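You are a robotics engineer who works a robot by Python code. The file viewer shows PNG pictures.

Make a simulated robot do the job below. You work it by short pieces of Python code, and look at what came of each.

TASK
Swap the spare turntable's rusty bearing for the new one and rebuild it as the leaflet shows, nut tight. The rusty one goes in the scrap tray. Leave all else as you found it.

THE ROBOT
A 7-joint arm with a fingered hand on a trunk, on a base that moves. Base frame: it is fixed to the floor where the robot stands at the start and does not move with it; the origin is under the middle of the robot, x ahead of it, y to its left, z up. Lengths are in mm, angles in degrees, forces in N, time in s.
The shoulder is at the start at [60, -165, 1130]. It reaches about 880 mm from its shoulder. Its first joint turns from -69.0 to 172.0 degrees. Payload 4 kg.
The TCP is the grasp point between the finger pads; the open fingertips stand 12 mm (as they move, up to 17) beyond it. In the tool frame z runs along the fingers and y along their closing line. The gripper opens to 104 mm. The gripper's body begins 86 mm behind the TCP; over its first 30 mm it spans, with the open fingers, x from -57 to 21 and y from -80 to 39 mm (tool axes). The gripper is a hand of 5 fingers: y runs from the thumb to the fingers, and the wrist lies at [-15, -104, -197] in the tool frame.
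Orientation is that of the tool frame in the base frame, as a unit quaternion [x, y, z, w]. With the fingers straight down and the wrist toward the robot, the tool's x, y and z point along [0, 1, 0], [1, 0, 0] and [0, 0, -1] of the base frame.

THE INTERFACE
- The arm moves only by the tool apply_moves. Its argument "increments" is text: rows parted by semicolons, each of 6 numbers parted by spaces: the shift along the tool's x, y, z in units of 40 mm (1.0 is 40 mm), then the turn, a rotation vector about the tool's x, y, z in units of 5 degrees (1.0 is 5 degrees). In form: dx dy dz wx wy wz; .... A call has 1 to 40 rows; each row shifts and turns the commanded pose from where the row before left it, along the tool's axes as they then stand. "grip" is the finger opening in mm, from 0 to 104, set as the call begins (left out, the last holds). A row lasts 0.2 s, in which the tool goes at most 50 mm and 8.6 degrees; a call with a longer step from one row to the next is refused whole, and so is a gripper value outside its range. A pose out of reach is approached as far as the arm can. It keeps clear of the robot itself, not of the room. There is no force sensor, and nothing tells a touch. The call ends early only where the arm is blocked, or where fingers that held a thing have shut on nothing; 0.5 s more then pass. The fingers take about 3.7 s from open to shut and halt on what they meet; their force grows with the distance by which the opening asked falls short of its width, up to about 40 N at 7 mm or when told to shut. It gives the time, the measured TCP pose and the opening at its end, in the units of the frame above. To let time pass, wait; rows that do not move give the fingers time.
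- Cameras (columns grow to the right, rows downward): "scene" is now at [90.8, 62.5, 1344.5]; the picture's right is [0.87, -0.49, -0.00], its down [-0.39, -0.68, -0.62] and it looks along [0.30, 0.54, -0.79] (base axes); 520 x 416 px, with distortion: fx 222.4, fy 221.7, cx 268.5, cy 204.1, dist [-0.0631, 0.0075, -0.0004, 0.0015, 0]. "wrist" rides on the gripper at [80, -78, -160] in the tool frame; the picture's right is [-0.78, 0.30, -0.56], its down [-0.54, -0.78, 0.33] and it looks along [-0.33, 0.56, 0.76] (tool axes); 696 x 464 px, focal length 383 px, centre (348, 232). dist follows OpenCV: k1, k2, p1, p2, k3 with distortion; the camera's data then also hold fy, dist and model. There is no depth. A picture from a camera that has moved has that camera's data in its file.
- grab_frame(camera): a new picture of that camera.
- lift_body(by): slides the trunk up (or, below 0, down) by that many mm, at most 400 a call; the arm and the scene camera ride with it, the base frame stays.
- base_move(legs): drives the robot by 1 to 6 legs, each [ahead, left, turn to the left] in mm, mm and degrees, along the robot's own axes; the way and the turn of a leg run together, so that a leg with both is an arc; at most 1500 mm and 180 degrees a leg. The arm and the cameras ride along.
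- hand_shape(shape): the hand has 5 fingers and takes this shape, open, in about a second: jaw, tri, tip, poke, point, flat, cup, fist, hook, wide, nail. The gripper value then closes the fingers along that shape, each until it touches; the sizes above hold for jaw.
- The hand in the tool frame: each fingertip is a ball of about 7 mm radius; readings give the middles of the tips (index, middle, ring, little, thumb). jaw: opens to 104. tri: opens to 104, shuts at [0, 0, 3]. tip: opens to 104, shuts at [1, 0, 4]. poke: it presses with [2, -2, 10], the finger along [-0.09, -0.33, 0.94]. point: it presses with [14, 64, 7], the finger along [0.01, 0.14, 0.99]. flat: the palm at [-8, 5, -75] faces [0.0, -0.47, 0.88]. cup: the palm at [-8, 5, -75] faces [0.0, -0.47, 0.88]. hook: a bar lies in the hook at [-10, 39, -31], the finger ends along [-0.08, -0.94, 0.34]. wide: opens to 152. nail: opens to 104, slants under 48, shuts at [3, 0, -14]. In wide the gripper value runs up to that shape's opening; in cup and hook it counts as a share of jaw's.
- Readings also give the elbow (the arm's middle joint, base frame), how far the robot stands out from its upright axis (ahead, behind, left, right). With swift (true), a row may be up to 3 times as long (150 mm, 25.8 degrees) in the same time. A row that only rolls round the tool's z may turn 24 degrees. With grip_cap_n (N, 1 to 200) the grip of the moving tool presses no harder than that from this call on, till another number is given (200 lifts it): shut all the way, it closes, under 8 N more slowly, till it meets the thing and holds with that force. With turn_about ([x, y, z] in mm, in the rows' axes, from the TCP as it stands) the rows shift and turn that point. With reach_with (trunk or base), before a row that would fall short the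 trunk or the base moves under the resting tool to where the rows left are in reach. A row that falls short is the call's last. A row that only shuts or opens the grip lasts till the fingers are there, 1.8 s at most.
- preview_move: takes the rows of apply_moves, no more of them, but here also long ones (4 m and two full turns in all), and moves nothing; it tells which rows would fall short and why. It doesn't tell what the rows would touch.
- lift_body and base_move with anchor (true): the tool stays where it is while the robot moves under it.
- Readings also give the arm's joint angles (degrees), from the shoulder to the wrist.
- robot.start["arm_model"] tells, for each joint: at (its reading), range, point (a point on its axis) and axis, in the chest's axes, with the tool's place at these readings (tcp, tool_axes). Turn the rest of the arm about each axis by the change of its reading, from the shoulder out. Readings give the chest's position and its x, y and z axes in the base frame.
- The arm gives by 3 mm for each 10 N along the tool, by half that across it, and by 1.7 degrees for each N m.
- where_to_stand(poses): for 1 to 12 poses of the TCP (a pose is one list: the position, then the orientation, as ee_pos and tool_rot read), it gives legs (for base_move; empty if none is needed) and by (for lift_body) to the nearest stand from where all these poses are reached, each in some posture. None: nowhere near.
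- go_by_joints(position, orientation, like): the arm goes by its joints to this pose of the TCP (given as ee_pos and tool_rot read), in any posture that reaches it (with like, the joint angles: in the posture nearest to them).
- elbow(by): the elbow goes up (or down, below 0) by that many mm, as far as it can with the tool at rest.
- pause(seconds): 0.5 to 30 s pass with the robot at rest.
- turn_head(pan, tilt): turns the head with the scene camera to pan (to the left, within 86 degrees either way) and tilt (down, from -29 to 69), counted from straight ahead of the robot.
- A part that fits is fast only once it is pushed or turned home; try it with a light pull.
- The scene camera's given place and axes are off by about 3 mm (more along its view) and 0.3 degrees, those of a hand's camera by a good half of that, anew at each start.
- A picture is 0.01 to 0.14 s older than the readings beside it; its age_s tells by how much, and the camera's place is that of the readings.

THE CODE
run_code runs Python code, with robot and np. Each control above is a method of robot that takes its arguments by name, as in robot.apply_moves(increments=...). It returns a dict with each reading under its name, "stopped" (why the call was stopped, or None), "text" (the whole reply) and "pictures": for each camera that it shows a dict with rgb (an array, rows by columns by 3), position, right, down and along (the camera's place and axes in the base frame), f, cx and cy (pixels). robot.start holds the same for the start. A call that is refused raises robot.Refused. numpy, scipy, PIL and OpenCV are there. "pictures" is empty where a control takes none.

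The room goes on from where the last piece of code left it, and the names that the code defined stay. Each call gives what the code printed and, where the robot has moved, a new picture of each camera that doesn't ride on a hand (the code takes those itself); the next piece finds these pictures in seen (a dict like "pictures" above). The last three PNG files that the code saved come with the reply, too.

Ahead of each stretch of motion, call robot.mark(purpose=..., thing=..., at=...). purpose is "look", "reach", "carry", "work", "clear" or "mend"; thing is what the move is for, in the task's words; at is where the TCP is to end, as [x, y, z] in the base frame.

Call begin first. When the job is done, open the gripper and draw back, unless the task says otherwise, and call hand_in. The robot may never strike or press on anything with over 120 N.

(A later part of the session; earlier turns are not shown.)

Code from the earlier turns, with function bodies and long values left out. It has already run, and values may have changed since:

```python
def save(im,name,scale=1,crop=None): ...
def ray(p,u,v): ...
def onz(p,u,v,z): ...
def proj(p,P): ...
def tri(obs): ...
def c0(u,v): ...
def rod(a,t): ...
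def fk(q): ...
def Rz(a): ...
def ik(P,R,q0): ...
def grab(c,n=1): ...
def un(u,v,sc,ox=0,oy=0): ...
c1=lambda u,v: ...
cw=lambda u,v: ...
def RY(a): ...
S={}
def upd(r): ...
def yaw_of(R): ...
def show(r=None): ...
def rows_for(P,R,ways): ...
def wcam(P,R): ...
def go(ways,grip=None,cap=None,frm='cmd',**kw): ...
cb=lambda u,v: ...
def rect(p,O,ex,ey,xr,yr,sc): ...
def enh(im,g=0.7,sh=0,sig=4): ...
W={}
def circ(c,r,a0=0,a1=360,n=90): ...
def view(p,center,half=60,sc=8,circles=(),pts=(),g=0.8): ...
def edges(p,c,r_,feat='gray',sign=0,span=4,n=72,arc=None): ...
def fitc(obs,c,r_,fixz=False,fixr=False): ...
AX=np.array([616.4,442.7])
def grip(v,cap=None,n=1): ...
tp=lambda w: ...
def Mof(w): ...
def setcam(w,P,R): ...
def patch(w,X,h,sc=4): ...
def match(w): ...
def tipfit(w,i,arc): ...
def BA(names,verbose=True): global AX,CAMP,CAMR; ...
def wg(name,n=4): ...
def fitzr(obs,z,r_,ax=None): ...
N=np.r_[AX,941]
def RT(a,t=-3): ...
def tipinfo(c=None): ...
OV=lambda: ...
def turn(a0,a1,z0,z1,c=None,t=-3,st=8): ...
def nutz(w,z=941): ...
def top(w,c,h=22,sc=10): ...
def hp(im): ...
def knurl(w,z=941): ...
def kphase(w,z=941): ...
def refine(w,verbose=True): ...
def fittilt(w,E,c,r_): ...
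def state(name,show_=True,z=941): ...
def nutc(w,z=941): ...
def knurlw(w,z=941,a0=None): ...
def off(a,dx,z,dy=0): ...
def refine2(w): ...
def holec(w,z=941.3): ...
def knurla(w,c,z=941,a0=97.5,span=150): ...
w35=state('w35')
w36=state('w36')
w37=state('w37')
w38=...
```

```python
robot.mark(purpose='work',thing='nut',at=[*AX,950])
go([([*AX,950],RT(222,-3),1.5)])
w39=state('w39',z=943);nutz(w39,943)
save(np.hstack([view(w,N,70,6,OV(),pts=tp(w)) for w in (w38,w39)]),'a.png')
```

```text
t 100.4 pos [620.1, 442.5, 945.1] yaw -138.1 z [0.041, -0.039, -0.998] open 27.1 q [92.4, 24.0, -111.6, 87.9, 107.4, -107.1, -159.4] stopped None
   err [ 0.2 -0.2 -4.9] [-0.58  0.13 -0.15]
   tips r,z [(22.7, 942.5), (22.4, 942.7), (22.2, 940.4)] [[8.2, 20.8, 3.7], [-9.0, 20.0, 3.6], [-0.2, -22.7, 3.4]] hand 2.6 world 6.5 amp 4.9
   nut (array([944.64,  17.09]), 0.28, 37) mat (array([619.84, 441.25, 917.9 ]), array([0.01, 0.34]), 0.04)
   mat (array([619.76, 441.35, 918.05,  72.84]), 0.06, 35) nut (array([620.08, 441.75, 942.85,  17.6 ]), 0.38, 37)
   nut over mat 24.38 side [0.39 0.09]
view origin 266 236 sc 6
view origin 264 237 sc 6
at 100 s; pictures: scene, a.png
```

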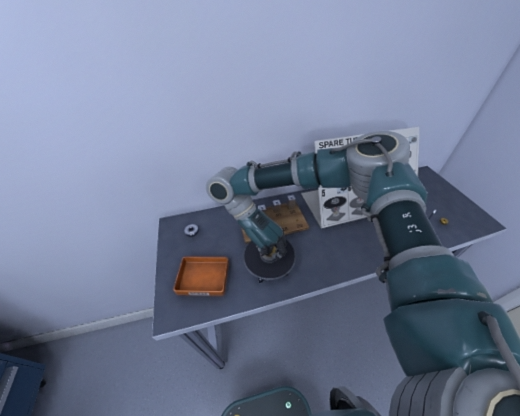

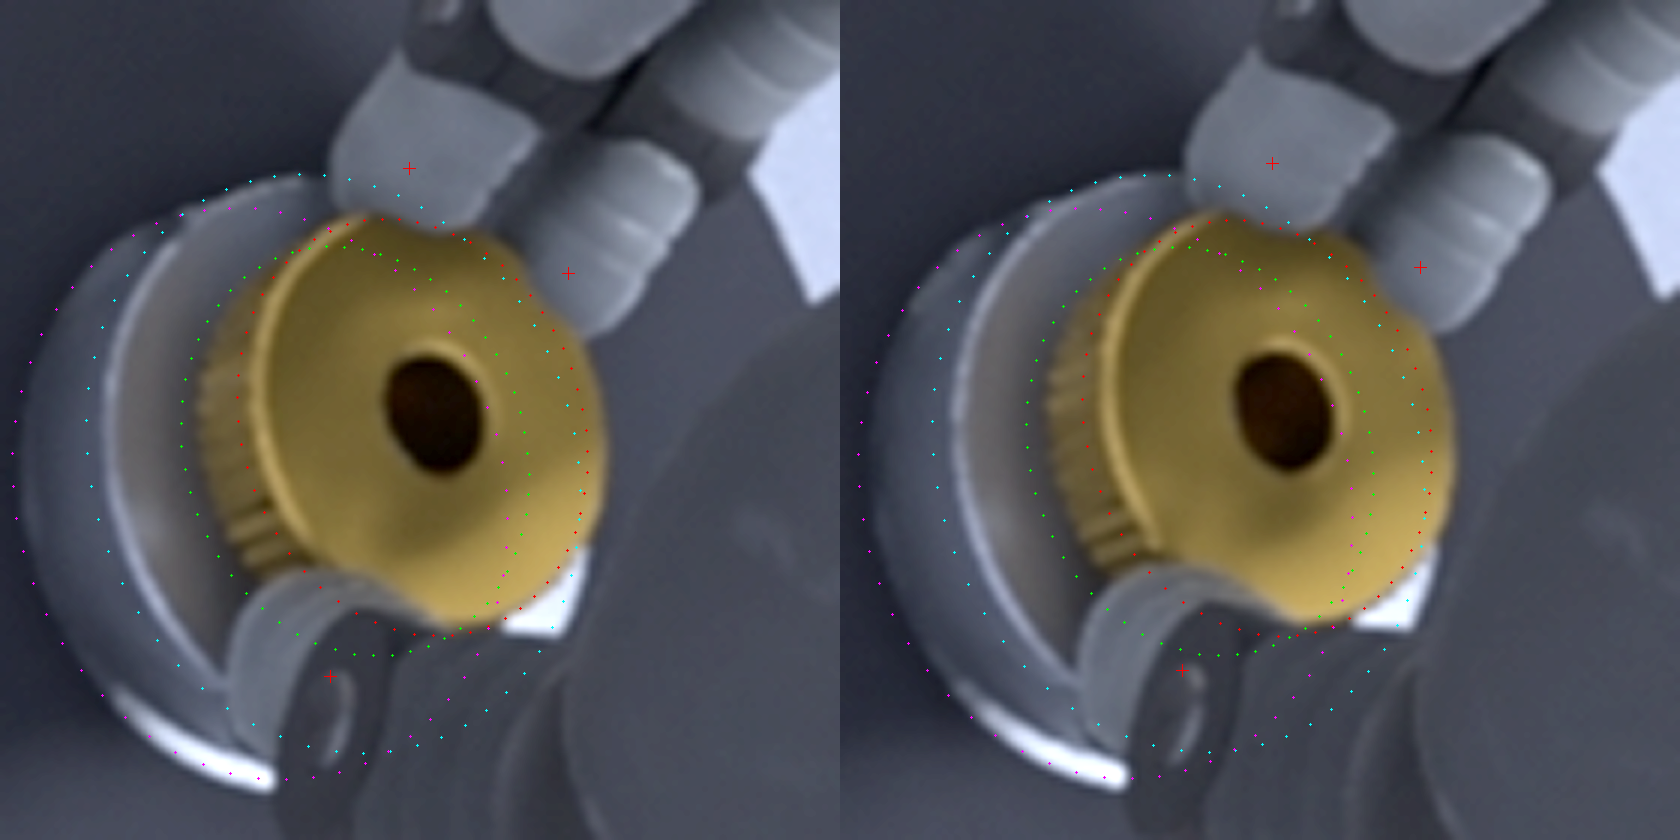

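```python
robot.mark(purpose='reach',thing='nut',at=[*AX,944])
go([([*AX,947.5],RT(222,-3),0.7)]+turn(222,-70,947.5,944,st=8.4),grip=43)
w40=state('w40',z=942)
save(view(w40,N,70,7,OV(),pts=tp(w40)),'a.png')
```

```text
t 109.5 pos [619.3, 443.1, 942.0] yaw -69.9 z [0.043, 0.027, -0.999] open 43.3 q [90.9, 29.0, -110.6, 114.4, 66.5, -108.3, 156.5] stopped None
   err [-0.6  0.4 -2. ] [-0.17 -0.02  0.11]
   refined [619.76 443.42 941.97] [ 0.46  0.32 -0.03 -0.    0.05  0.06] 10 px rms 0.04
   tips r,z [(31.6, 938.8), (30.7, 938.6), (29.6, 937.1)] [[9.3, 29.5, 4.6], [-8.9, 29.1, 4.9], [0.4, -30.1, 3.4]] hand 2.8 world 0.0 amp 4.5
   nut (array([942.43,  17.57]), 0.08, 37) mat (array([619.37, 442.11, 917.21]), array([-0.23,  0.04]), 0.06)
view origin 269 236 sc 7
at 110 s; pictures: scene, a.png
```

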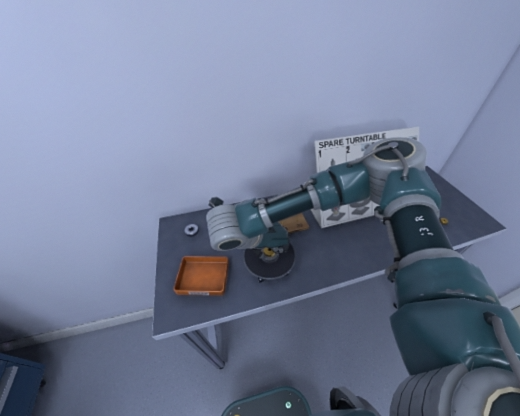

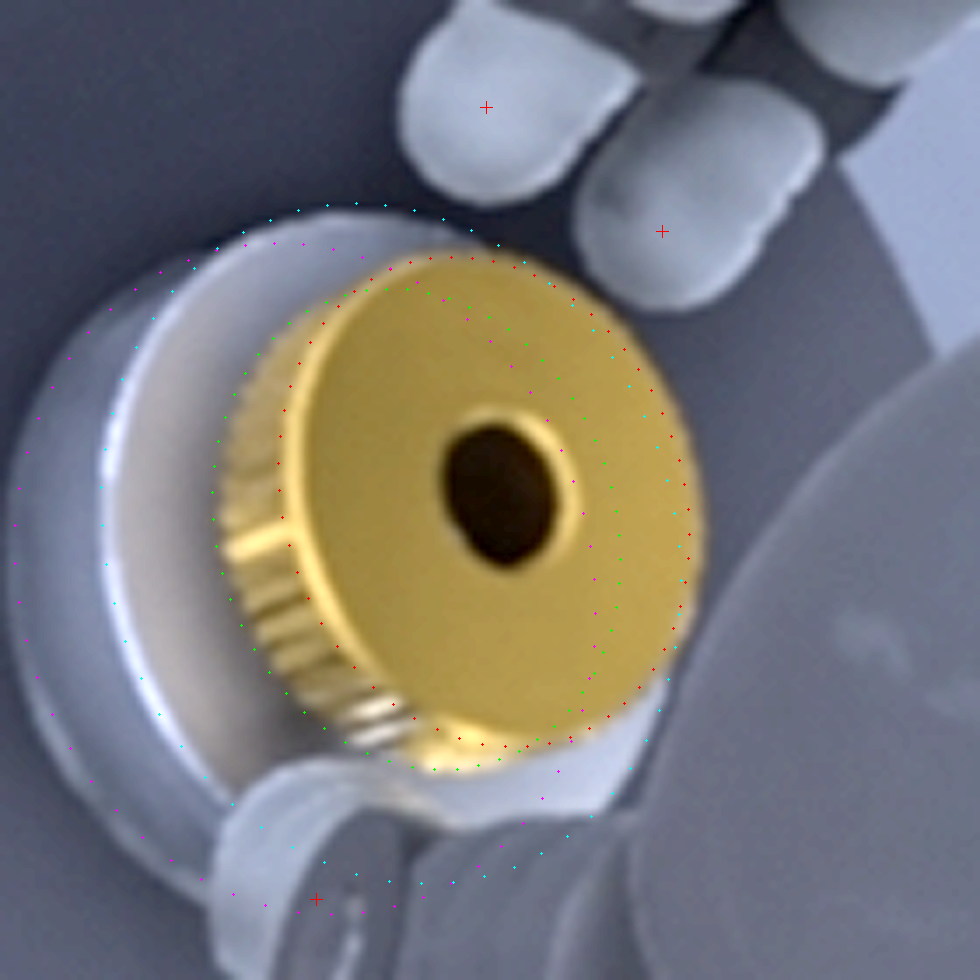

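```python
def sag(a): return np.interp(a,[-75,-60,-45,-5,110,222],[-2,-0.7,0,1,-0.7,-3])
def turn2(a0,a1,z0,z1,st=8.3,t=-3,c=None):
    c=AX if c is None else c
    n=int(np.ceil(abs(a1-a0)/st));o=[]
    for i in range(1,n+1):
        a=a0+(a1-a0)*i/n;o.append(([c[0],c[1],z0+(z1-z0)*i/n-sag(a)],RT(a,t),30,8.5))
    return o
robot.mark(purpose='work',thing='nut',at=[*AX,947])
go([([*AX,945.3],RT(-70,-3),2)]);grip(0,cap=14);tipinfo()
go(turn2(-70,-40,943.3,945)+turn2(-40,110,945,946.5))
w41=state('w41',z=943);nutz(w41,943)
save(view(w41,N,70,7,OV(),pts=tp(w41)),'a.png')
```

```text
t 109.9 pos [619.7, 443.0, 942.4] yaw -69.8 z [0.04, 0.024, -0.999] open 43.3 q [90.9, 29.2, -110.5, 114.5, 66.5, -108.2, 156.4] stopped None
   err [-0.2  0.3 -2.9] [-0.32  0.18  0.22]
t 111.6 pos [620.3, 442.2, 943.5] yaw -69.7 z [0.042, 0.025, -0.999] open 26.4 q [90.9, 29.3, -110.4, 114.6, 66.5, -108.3, 156.4] stopped None
   tips [[9.2, 18.6, 5.0], [-8.9, 19.1, 4.6], [-25.1, -7.0, -61.1], [-36.2, -7.9, -67.3], [-0.6, -26.2, 2.7]] err [ 0.4 -0.5 -1.8]
   tips r,z [(20.7, 939.4), (21.6, 939.9), (26.0, 939.5)]
t 116.8 pos [618.9, 441.5, 944.3] yaw 110.0 z [-0.048, -0.036, -0.998] open 24.9 q [89.0, 52.6, -106.1, 97.6, 129.0, -60.8, -81.3] stopped None
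   err [-1.  -1.2 -2.9] [-0.34  0.29 -0.03]
   tips r,z [(23.4, 940.5), (23.3, 940.9), (21.4, 940.1)] [[10.3, 19.0, 5.0], [-8.4, 20.1, 4.6], [0.0, -23.1, 2.8]] hand 1.9 world 6.5 amp 16.8
   nut (array([942.49,  19.03]), 0.46, 37) mat (array([619.16, 442.08, 917.23]), array([-0.31,  0.41]), 0.05)
   mat (array([619.03, 441.98, 917.18,  72.84]), 0.07, 34) nut (array([618.32, 441.45, 942.91,  17.6 ]), 0.2, 37)
   nut over mat 26.57 side [-0.08 -0.62]
view origin 265 239 sc 7
at 117 s; pictures: scene, a.png
```

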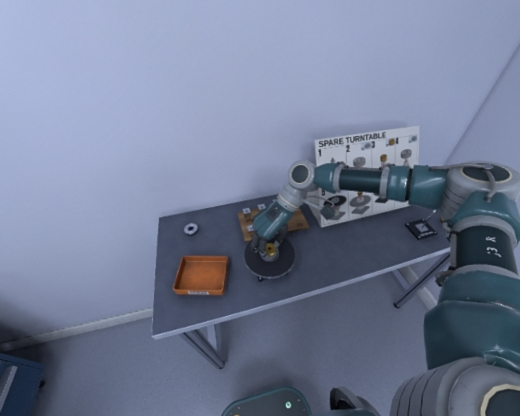

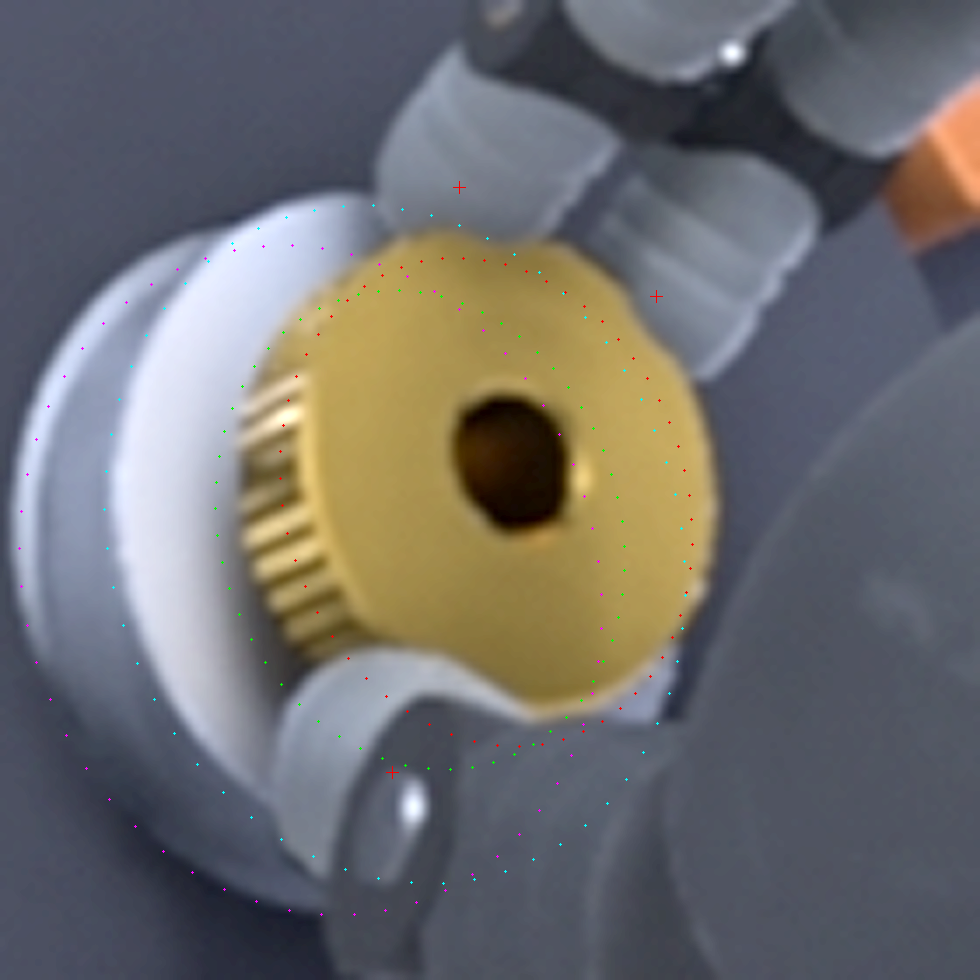

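```python
robot.mark(purpose='work',thing='nut',at=[*AX,947.5])
go(turn2(110,224,946.5,947.5))
w42=state('w42',z=944);nutz(w42,944)
save(np.hstack([view(w,N,70,6,OV(),pts=tp(w)) for w in (w39,w42)]),'a.png')
```

```text
t 120.0 pos [620.5, 442.5, 944.6] yaw -135.9 z [0.04, -0.035, -0.999] open 26.2 q [94.8, 23.4, -114.5, 88.7, 108.3, -105.4, -161.5] stopped None
   err [ 0.6 -0.2 -5.9] [-0.43  0.26  0.11]
   tips r,z [(21.5, 940.9), (22.5, 941.1), (23.3, 941.0)] [[8.0, 19.1, 4.6], [-8.4, 20.1, 4.6], [-1.7, -24.0, 2.4]] hand 2.6 world 1.3 amp 11.0
   nut (array([945.29,  17.08]), 0.58, 37) mat (array([619.89, 441.92, 917.01]), array([-0.05,  0.09]), 0.06)
   mat (array([619.87, 441.95, 917.09,  72.84]), 0.07, 35) nut (array([618.92, 443.09, 945.3 ,  17.6 ]), 0.23, 37)
   nut over mat 26.43 side [-0.61 -0.16]
view origin 264 237 sc 6
view origin 265 237 sc 6
at 120 s; pictures: scene, a.png
```

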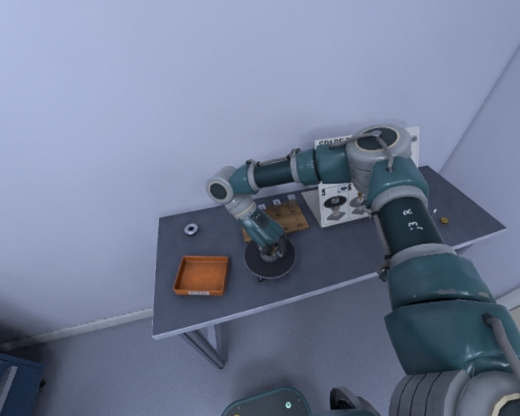

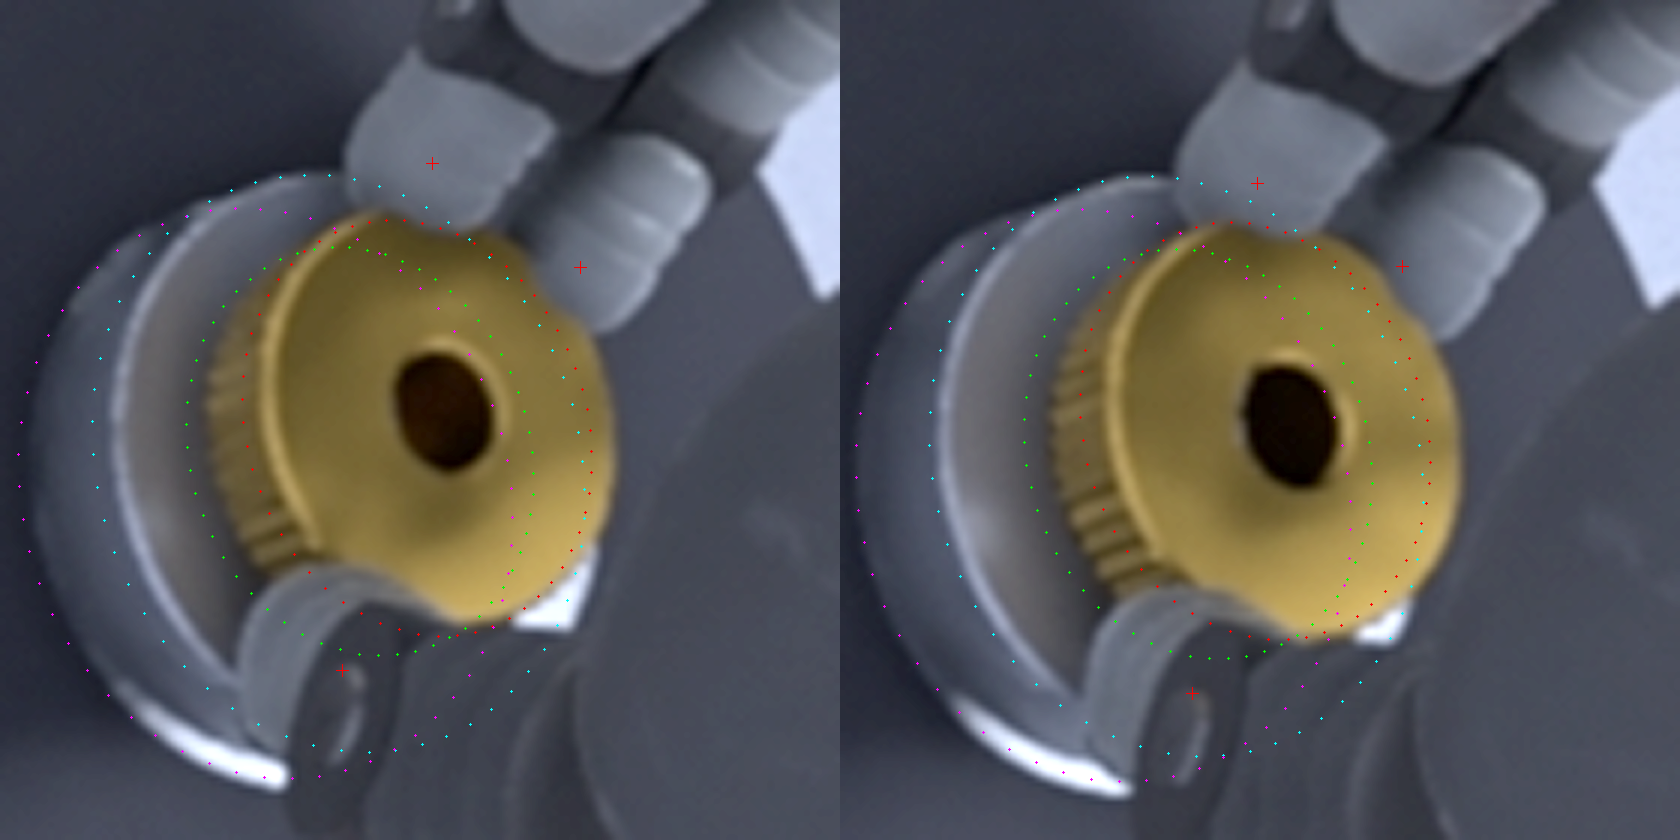

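```python
robot.mark(purpose='reach',thing='nut',at=[*AX,944])
go([([*AX,948.5],RT(224,-3),0.7)]+turn2(224,-70,945.5,944,st=8.4),grip=43)
w43=state('w43',z=943.6)
robot.mark(purpose='work',thing='nut',at=[*AX,947.5])
grip(0,cap=14);tipinfo()
go(turn2(-70,-40,944,945.5)+turn2(-40,90,945.5,947.3))
w44=state('w44',z=944);nutz(w44,944)
save(view(w44,N,70,7,OV(),pts=tp(w44)),'a.png')
```

```text
t 128.9 pos [619.6, 442.2, 943.0] yaw -70.0 z [0.039, 0.022, -0.999] open 42.5 q [91.4, 29.0, -111.1, 114.5, 67.0, -107.8, 156.8] stopped None
   err [-0.3 -0.5 -2.6] [-0.41  0.24 -0.04]
   refined [619.98 443.1  943.33] [ 0.38  0.9   0.33  0.17 -0.    0.09] 10 px rms 0.05
   tips r,z [(30.1, 939.9), (29.1, 940.5), (28.9, 938.2)] [[7.4, 28.6, 4.8], [-8.6, 27.4, 4.1], [0.3, -29.4, 3.8]] hand 5.1 world 2.1 amp 9.0
   nut (array([943.88,  17.52]), 0.08, 37) mat (array([620.14, 442.98, 917.47]), array([-0.11, -0.03]), 0.05)
t 130.4 pos [619.8, 442.9, 942.4] yaw -69.8 z [0.04, 0.024, -0.999] open 28.0 q [91.3, 29.1, -111.0, 114.4, 66.9, -107.8, 156.7] stopped None
   tips [[8.7, 19.0, 3.4], [-9.5, 19.3, 3.9], [-25.2, -7.8, -61.2], [-36.3, -7.5, -67.0], [0.4, -24.2, 2.8]] err [-0.1  0.2 -3.2]
   tips r,z [(21.1, 939.9), (21.6, 939.4), (24.0, 938.5)]
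t 134.9 pos [619.6, 441.8, 944.5] yaw 89.9 z [-0.05, -0.022, -0.999] open 26.1 q [91.4, 58.1, -109.6, 106.0, 121.7, -46.2, -60.6] stopped None
   err [-0.3 -0.9 -3.2] [-0.51 -0.04 -0.12]
   tips r,z [(22.5, 941.8), (23.1, 941.0), (21.6, 940.2)] [[8.5, 19.8, 3.8], [-9.4, 20.7, 4.5], [0.3, -22.3, 3.1]] hand 4.1 world 3.6 amp 20.6
   nut (array([944.59,  19.09]), 0.5, 37) mat (array([618.58, 442.54, 918.14]), array([-0.08,  0.51]), 0.05)
   mat (array([618.49, 442.49, 918.28,  72.84]), 0.06, 35) nut (array([618.05, 442.03, 944.8 ,  17.6 ]), 0.1, 37)
   nut over mat 26.76 side [-0.28 -0.54]
view origin 266 238 sc 7
at 135 s; pictures: scene, a.png
```

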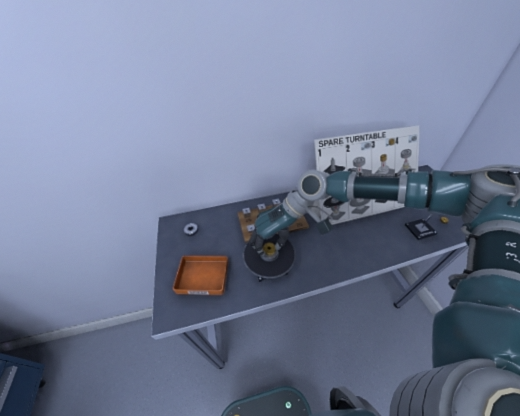

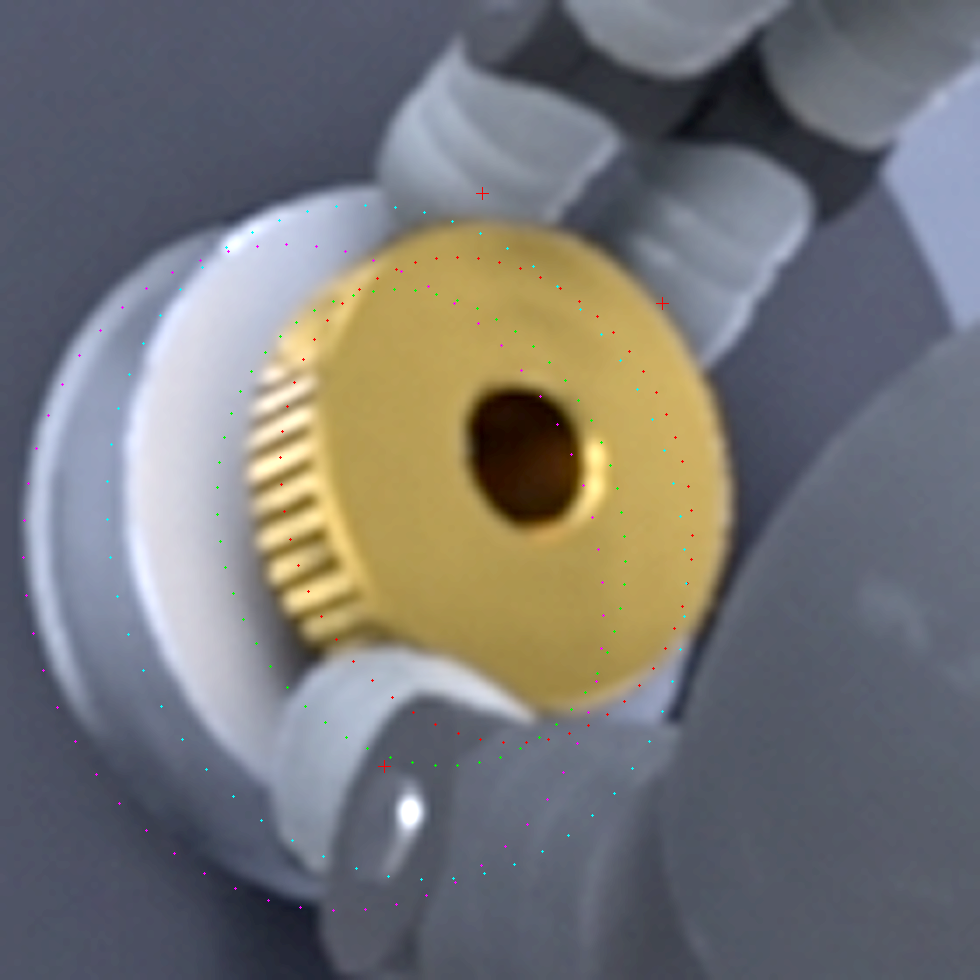

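```python
robot.mark(purpose='work',thing='nut',at=[*AX,948])
go(turn2(90,224,947.3,948))
w45=state('w45',z=945);nutz(w45,945)
save(np.hstack([view(w,N,70,6,OV(),pts=tp(w)) for w in (w42,w45)]),'a.png')
```

```text
t 138.8 pos [619.7, 442.8, 944.9] yaw -136.0 z [0.041, -0.037, -0.998] open 26.4 q [94.1, 23.5, -113.4, 88.6, 108.0, -106.2, -161.1] stopped None
   err [-0.2  0.1 -6.1] [-0.53  0.2  -0.05]
   tips r,z [(21.3, 941.2), (22.7, 941.6), (22.9, 940.8)] [[8.5, 19.6, 4.7], [-9.4, 20.7, 4.5], [0.3, -22.8, 2.9]] hand 1.9 world 0.4 amp 8.8
   nut (array([946.12,  17.2 ]), 0.35, 37) mat (array([619.45, 442.44, 917.03]), array([ 0.  , -0.11]), 0.06)
   mat (array([619.52, 442.39, 916.88,  72.84]), 0.06, 35) nut (array([619.29, 442.4 , 945.4 ,  17.6 ]), 0.17, 37)
   nut over mat 28.43 side [-0.21 -0.06]
view origin 265 237 sc 6
view origin 265 236 sc 6
at 139 s; pictures: scene, a.png
```

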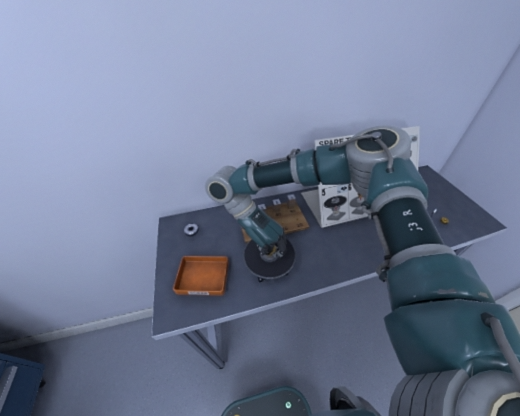

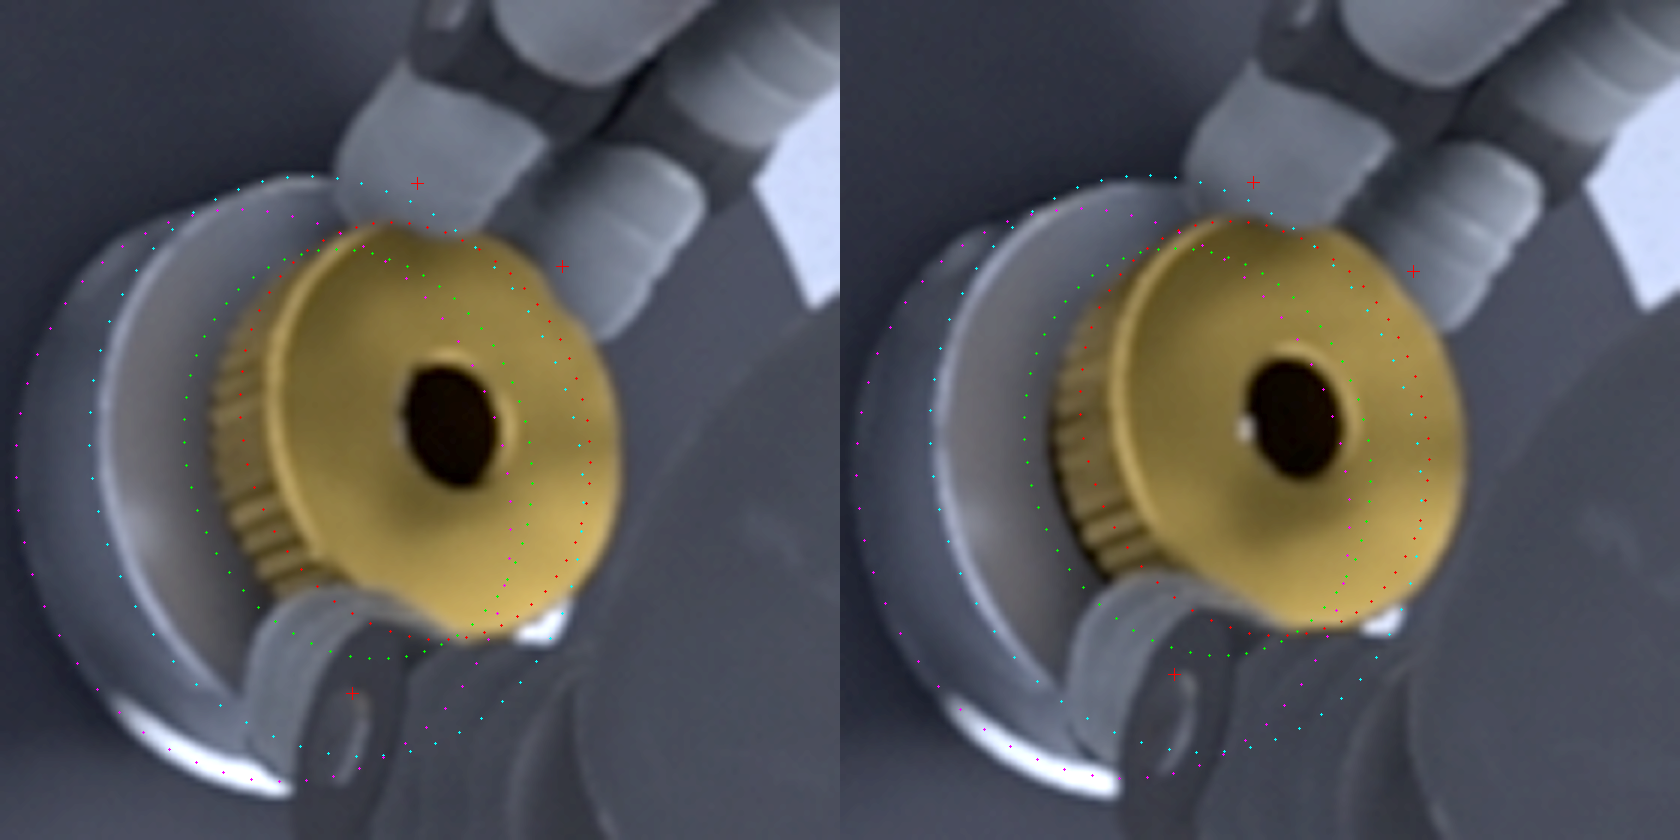

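```python
robot.mark(purpose='work',thing='nut',at=[*AX,949])
go([([*AX,954.5],RT(224,-3),1.8)])
w46=state('w46',z=946);nutz(w46,946)
save(np.hstack([view(w,N,70,6,OV(),pts=tp(w)) for w in (w45,w46)]),'a.png')
```

```text
t 139.5 pos [620.1, 442.7, 946.4] yaw -136.0 z [0.042, -0.034, -0.999] open 26.0 q [94.4, 23.7, -113.3, 89.0, 108.0, -106.4, -160.9] stopped None
   err [ 0.2  0.  -8.1] [-0.37  0.16 -0.04]
   tips r,z [(21.7, 942.7), (23.0, 943.1), (22.5, 942.3)] [[8.5, 19.6, 4.7], [-9.4, 20.7, 4.5], [0.3, -22.8, 2.9]] hand 1.3 world 7.4 amp 9.1
   nut (array([945.73,  17.3 ]), 0.36, 35) mat (array([619.75, 442.2 , 916.4 ]), array([-0.07,  0.22]), 0.06)
   mat (array([619.66, 442.28, 916.66,  72.84]), 0.06, 35) nut (array([619.28, 442.53, 945.13,  17.6 ]), 0.25, 37)
   nut over mat 28.02 side [-0.29 -0.08]
view origin 265 236 sc 6
view origin 263 237 sc 6
at 140 s; pictures: scene, a.png
```

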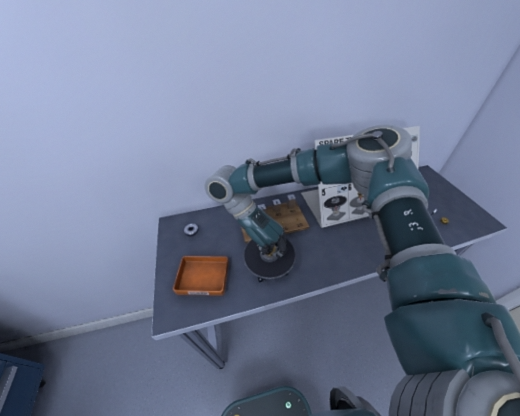

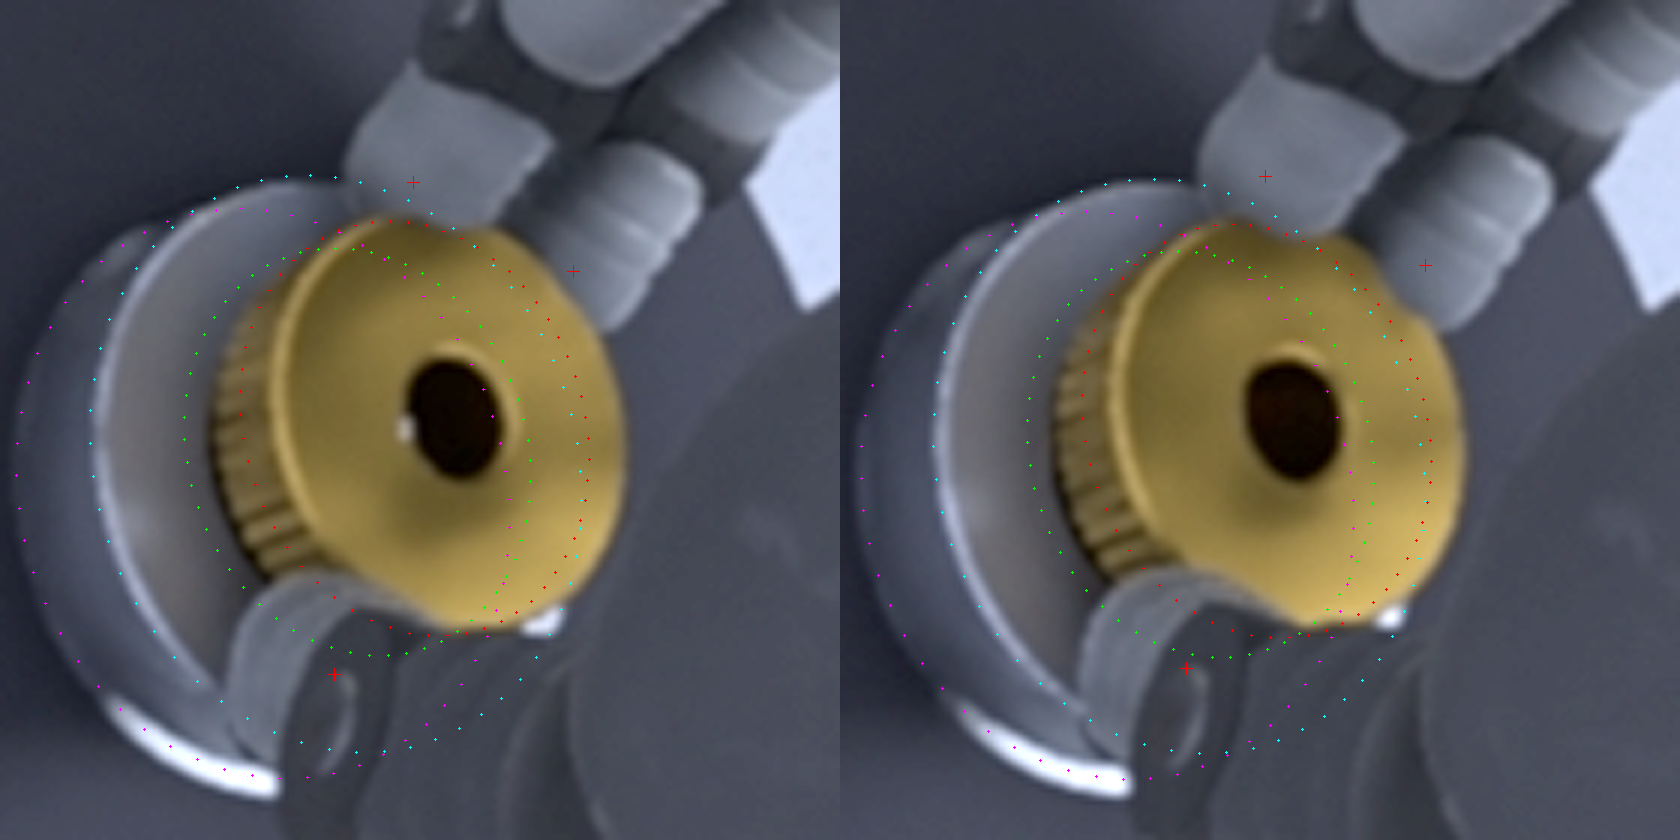

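```python
robot.mark(purpose='reach',thing='nut',at=[*AX,944.8])
go([([*AX,950],RT(224,-3),1.5)]+turn2(224,-70,947,944.8,st=8.4),grip=43)
w47=state('w47',z=945)
robot.mark(purpose='work',thing='nut',at=[*AX,949])
grip(0,cap=14);tipinfo()
go(turn2(-70,-40,944.8,946.5)+turn2(-40,30,946.5,948.5))
w48=state('w48',z=945.5);nutz(w48,945.5)
save(view(w48,N,70,7,OV(),pts=tp(w48)),'a.png')
```

```text
t 147.6 pos [619.5, 443.7, 943.5] yaw -70.0 z [0.043, 0.022, -0.999] open 42.2 q [91.3, 29.2, -110.3, 114.4, 67.1, -108.6, 156.4] stopped None
   err [-0.4  1.  -2.9] [-0.42 -0.02 -0.05]
   refined [619.97 444.14 943.64] [ 0.47  0.44  0.14  0.14  0.03 -0.07] 10 px rms 0.07
   tips r,z [(30.2, 940.9), (31.1, 941.4), (28.9, 939.1)] [[8.4, 27.6, 4.1], [-8.5, 29.2, 3.7], [-0.2, -29.9, 3.1]] hand 4.1 world 1.1 amp 10.2
   nut (array([944.93,  17.61]), 0.06, 37) mat (array([619.69, 443.19, 917.47]), array([-0.12,  0.03]), 0.04)
t 149.1 pos [620.0, 443.1, 942.6] yaw -70.0 z [0.043, 0.022, -0.999] open 26.9 q [91.1, 29.2, -110.2, 114.4, 67.0, -108.7, 156.4] stopped None
   tips [[9.3, 17.4, 4.8], [-9.3, 18.6, 3.8], [-25.3, -7.1, -59.6], [-35.9, -8.6, -65.5], [0.0, -25.3, 2.5]] err [ 0.1  0.4 -3.8]
   tips r,z [(20.3, 938.6), (21.1, 939.8), (24.9, 938.9)]
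t 152.1 pos [617.8, 441.9, 944.4] yaw 30.0 z [-0.038, 0.03, -0.999] open 25.0 q [101.4, 59.9, -124.7, 128.6, 40.4, -41.0, 63.1] stopped None
   err [-2.1 -0.8 -3.6] [-0.43  0.08 -0.03]
   refined [619.49 442.42 944.28] [ 1.69  0.52 -0.12  0.02 -0.01 -0.17] 2 px rms 0.09
   tips r,z [(20.3, 940.4), (20.8, 941.3), (24.1, 939.5)] [[9.3, 17.4, 4.8], [-9.3, 18.6, 3.8], [-0.5, -24.4, 3.6]] hand 1.4 world 1.0 amp 19.3
   nut (array([945.29,  17.36]), 0.35, 37) mat (array([620.28, 442.8 , 917.53]), array([ 0.16, -0.02]), 0.06)
   mat (array([620.29, 442.76, 917.74,  72.84]), 0.06, 35) nut (array([620.48, 441.27, 946.51,  17.6 ]), 0.15, 37)
   nut over mat 26.75 side [0.16 0.  ]
view origin 266 237 sc 7
at 152 s; pictures: scene, a.png
```

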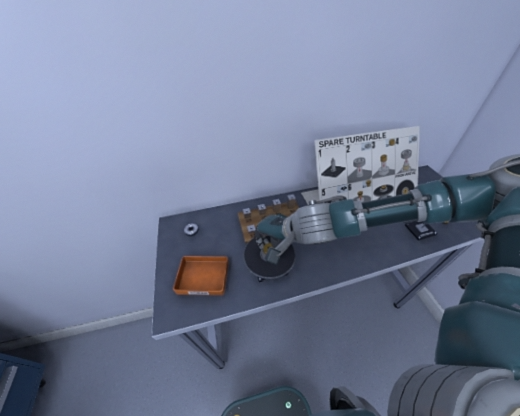

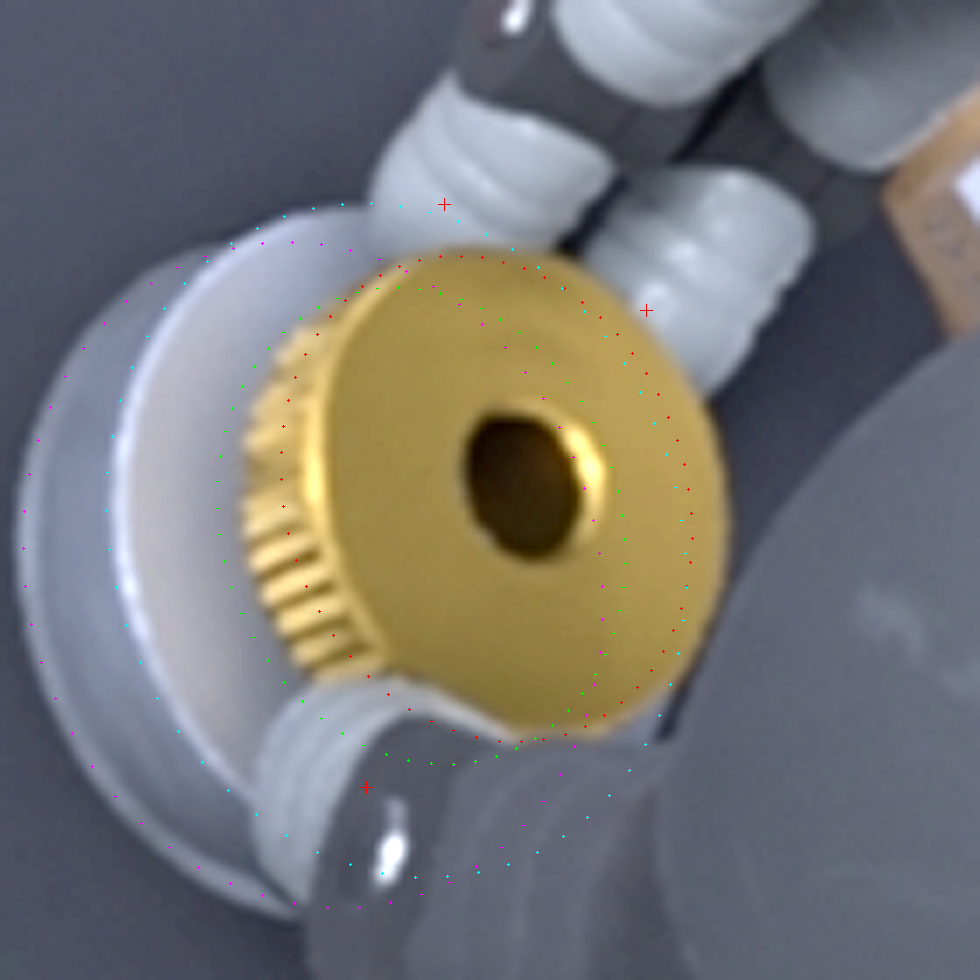

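```python
robot.mark(purpose='work',thing='nut',at=[*AX,950])
go(turn2(30,160,948.5,950))
w49=state('w49',z=946);nutz(w49,946)
save(view(w49,N,70,7,OV(),pts=tp(w49)),'a.png')
```

```text
t 155.6 pos [620.0, 441.6, 945.7] yaw 159.9 z [-0.007, -0.062, -0.998] open 25.0 q [87.4, 36.6, -104.0, 83.1, 126.5, -92.1, -117.5] stopped None
   err [ 0.1 -1.1 -6. ] [-0.55  0.11 -0.11]
   tips r,z [(22.6, 942.2), (23.0, 942.6), (23.1, 940.6)] [[8.6, 19.5, 4.7], [-8.3, 20.2, 4.4], [-0.5, -24.4, 3.6]] hand 3.5 world 5.5 amp 4.9
   nut (array([948.76,  17.21]), 0.19, 37) mat (array([619.05, 442.55, 917.92]), array([-0.15, -0.05]), 0.05)
   mat (array([619.05, 442.49, 917.87,  72.84]), 0.06, 34) nut (array([618.44, 441.  , 945.8 ,  17.6 ]), 0.12, 37)
   nut over mat 29.81 side [ 0.47 -0.53]
view origin 264 239 sc 7
at 156 s; pictures: scene, a.png
```

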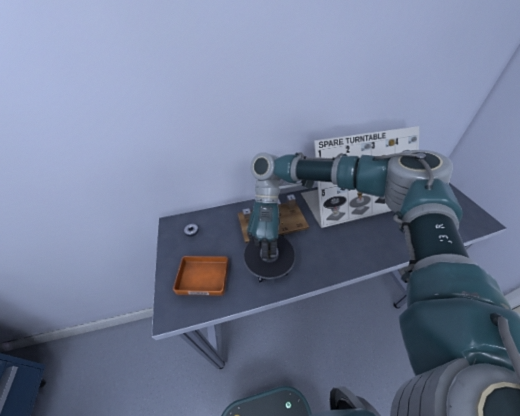

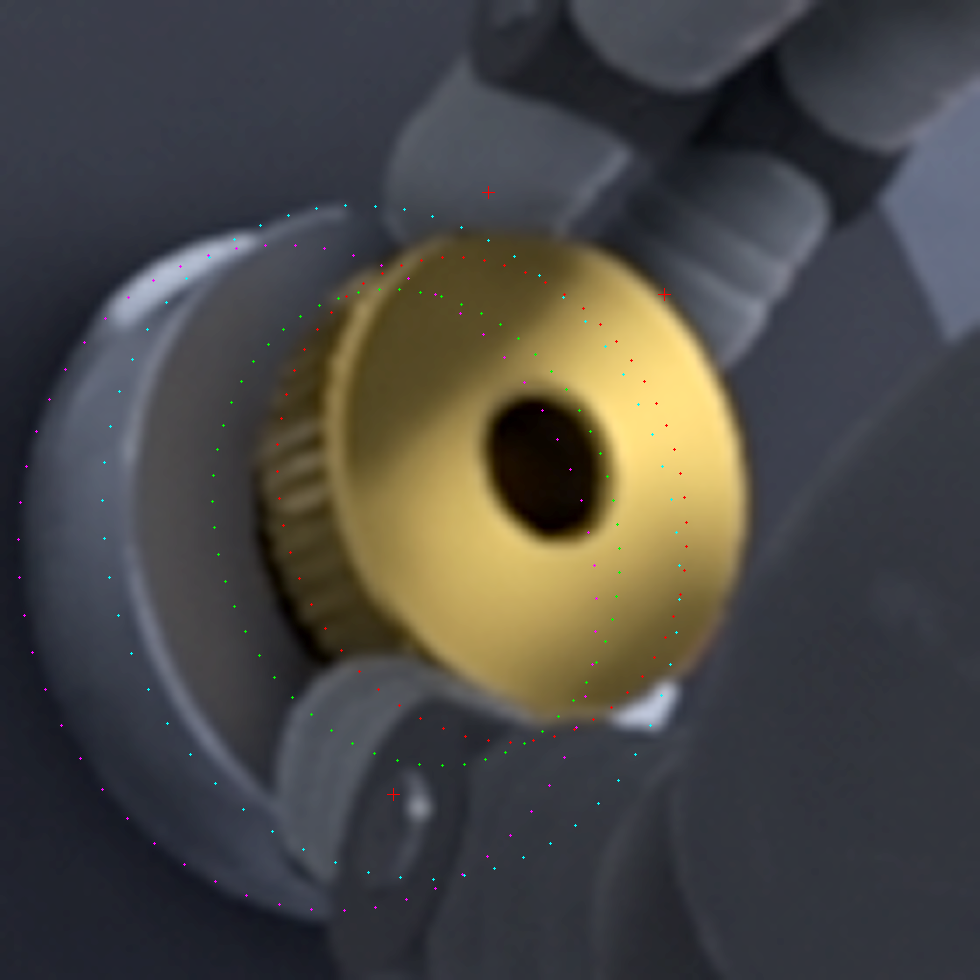

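```python
robot.mark(purpose='work',thing='nut',at=[*AX,952])
go(turn2(160,224,950,952))
w50=state('w50',z=947);nutz(w50,947)
save(np.hstack([view(w,N,70,6,OV(),pts=tp(w)) for w in (w46,w50)]),'a.png')
```

```text
t 157.7 pos [620.4, 442.1, 947.9] yaw -136.1 z [0.04, -0.039, -0.998] open 24.8 q [94.1, 23.7, -113.3, 88.7, 108.0, -106.5, -161.1] stopped None
   err [ 0.5 -0.6 -7.1] [-0.68  0.24 -0.15]
   tips r,z [(20.1, 944.0), (22.8, 944.7), (23.5, 943.0)] [[7.9, 17.6, 4.8], [-8.3, 20.2, 4.4], [-0.5, -24.4, 3.6]] hand 2.7 world 1.1 amp 11.2
   nut (array([949.84,  16.9 ]), 0.7, 37) mat (array([619.38, 441.59, 918.33]), array([0.08, 0.33]), 0.06)
   mat (array([619.3 , 441.67, 918.42,  72.84]), 0.06, 35) nut (array([619.05, 442.02, 948.51,  17.6 ]), 0.17, 37)
   nut over mat 29.57 side [-0.15 -0.04]
view origin 263 237 sc 6
view origin 261 239 sc 6
at 158 s; pictures: scene, a.png
```

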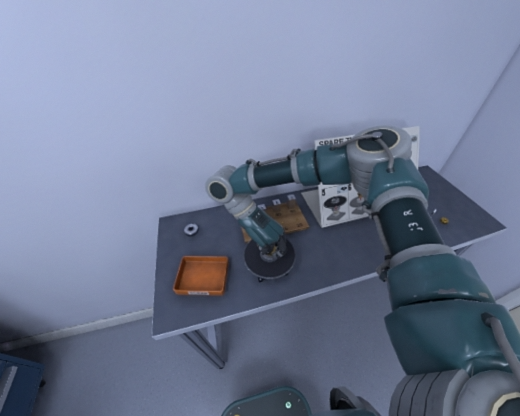

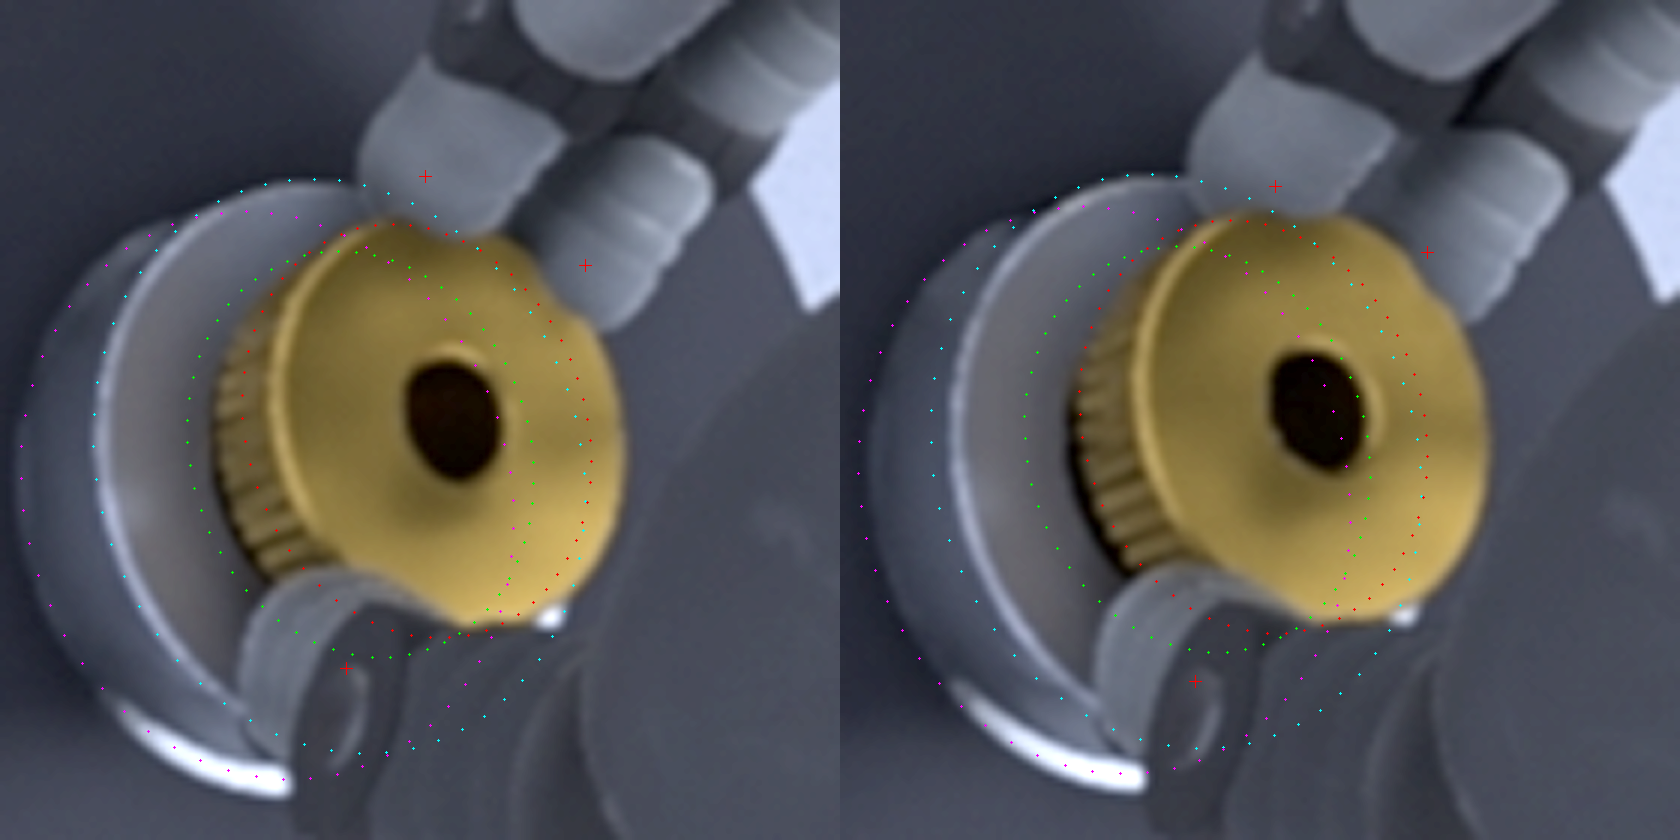

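```python
robot.mark(purpose='work',thing='nut',at=[*AX,952])
go([([*AX,958.5],RT(224,-3),1.8)])
w51=state('w51',z=949);nutz(w51,949)
save(np.hstack([view(w,N,70,6,OV(),pts=tp(w)) for w in (w50,w51)]),'a.png')
```

```text
t 158.5 pos [620.6, 443.0, 951.0] yaw -136.2 z [0.042, -0.038, -0.998] open 24.6 q [94.4, 23.8, -113.1, 89.0, 108.2, -106.8, -160.8] stopped None
   err [ 0.7  0.3 -7.5] [-0.63  0.15 -0.21]
   tips r,z [(20.1, 947.1), (22.2, 947.8), (23.7, 946.0)] [[7.9, 17.6, 4.8], [-8.3, 20.2, 4.4], [-0.5, -24.4, 3.6]] hand 1.9 world 0.3 amp 8.3
   nut (array([948.92,  17.28]), 0.48, 35) mat (array([619.57, 442.63, 918.81]), array([-0.03,  0.14]), 0.05)
   mat (array([619.53, 442.67, 918.9 ,  72.84]), 0.05, 35) nut (array([619.36, 441.45, 947.03,  17.6 ]), 0.29, 37)
   nut over mat 29.65 side [-0.45 -0.12]
view origin 261 239 sc 6
view origin 259 240 sc 6
at 158 s; pictures: scene, a.png
```

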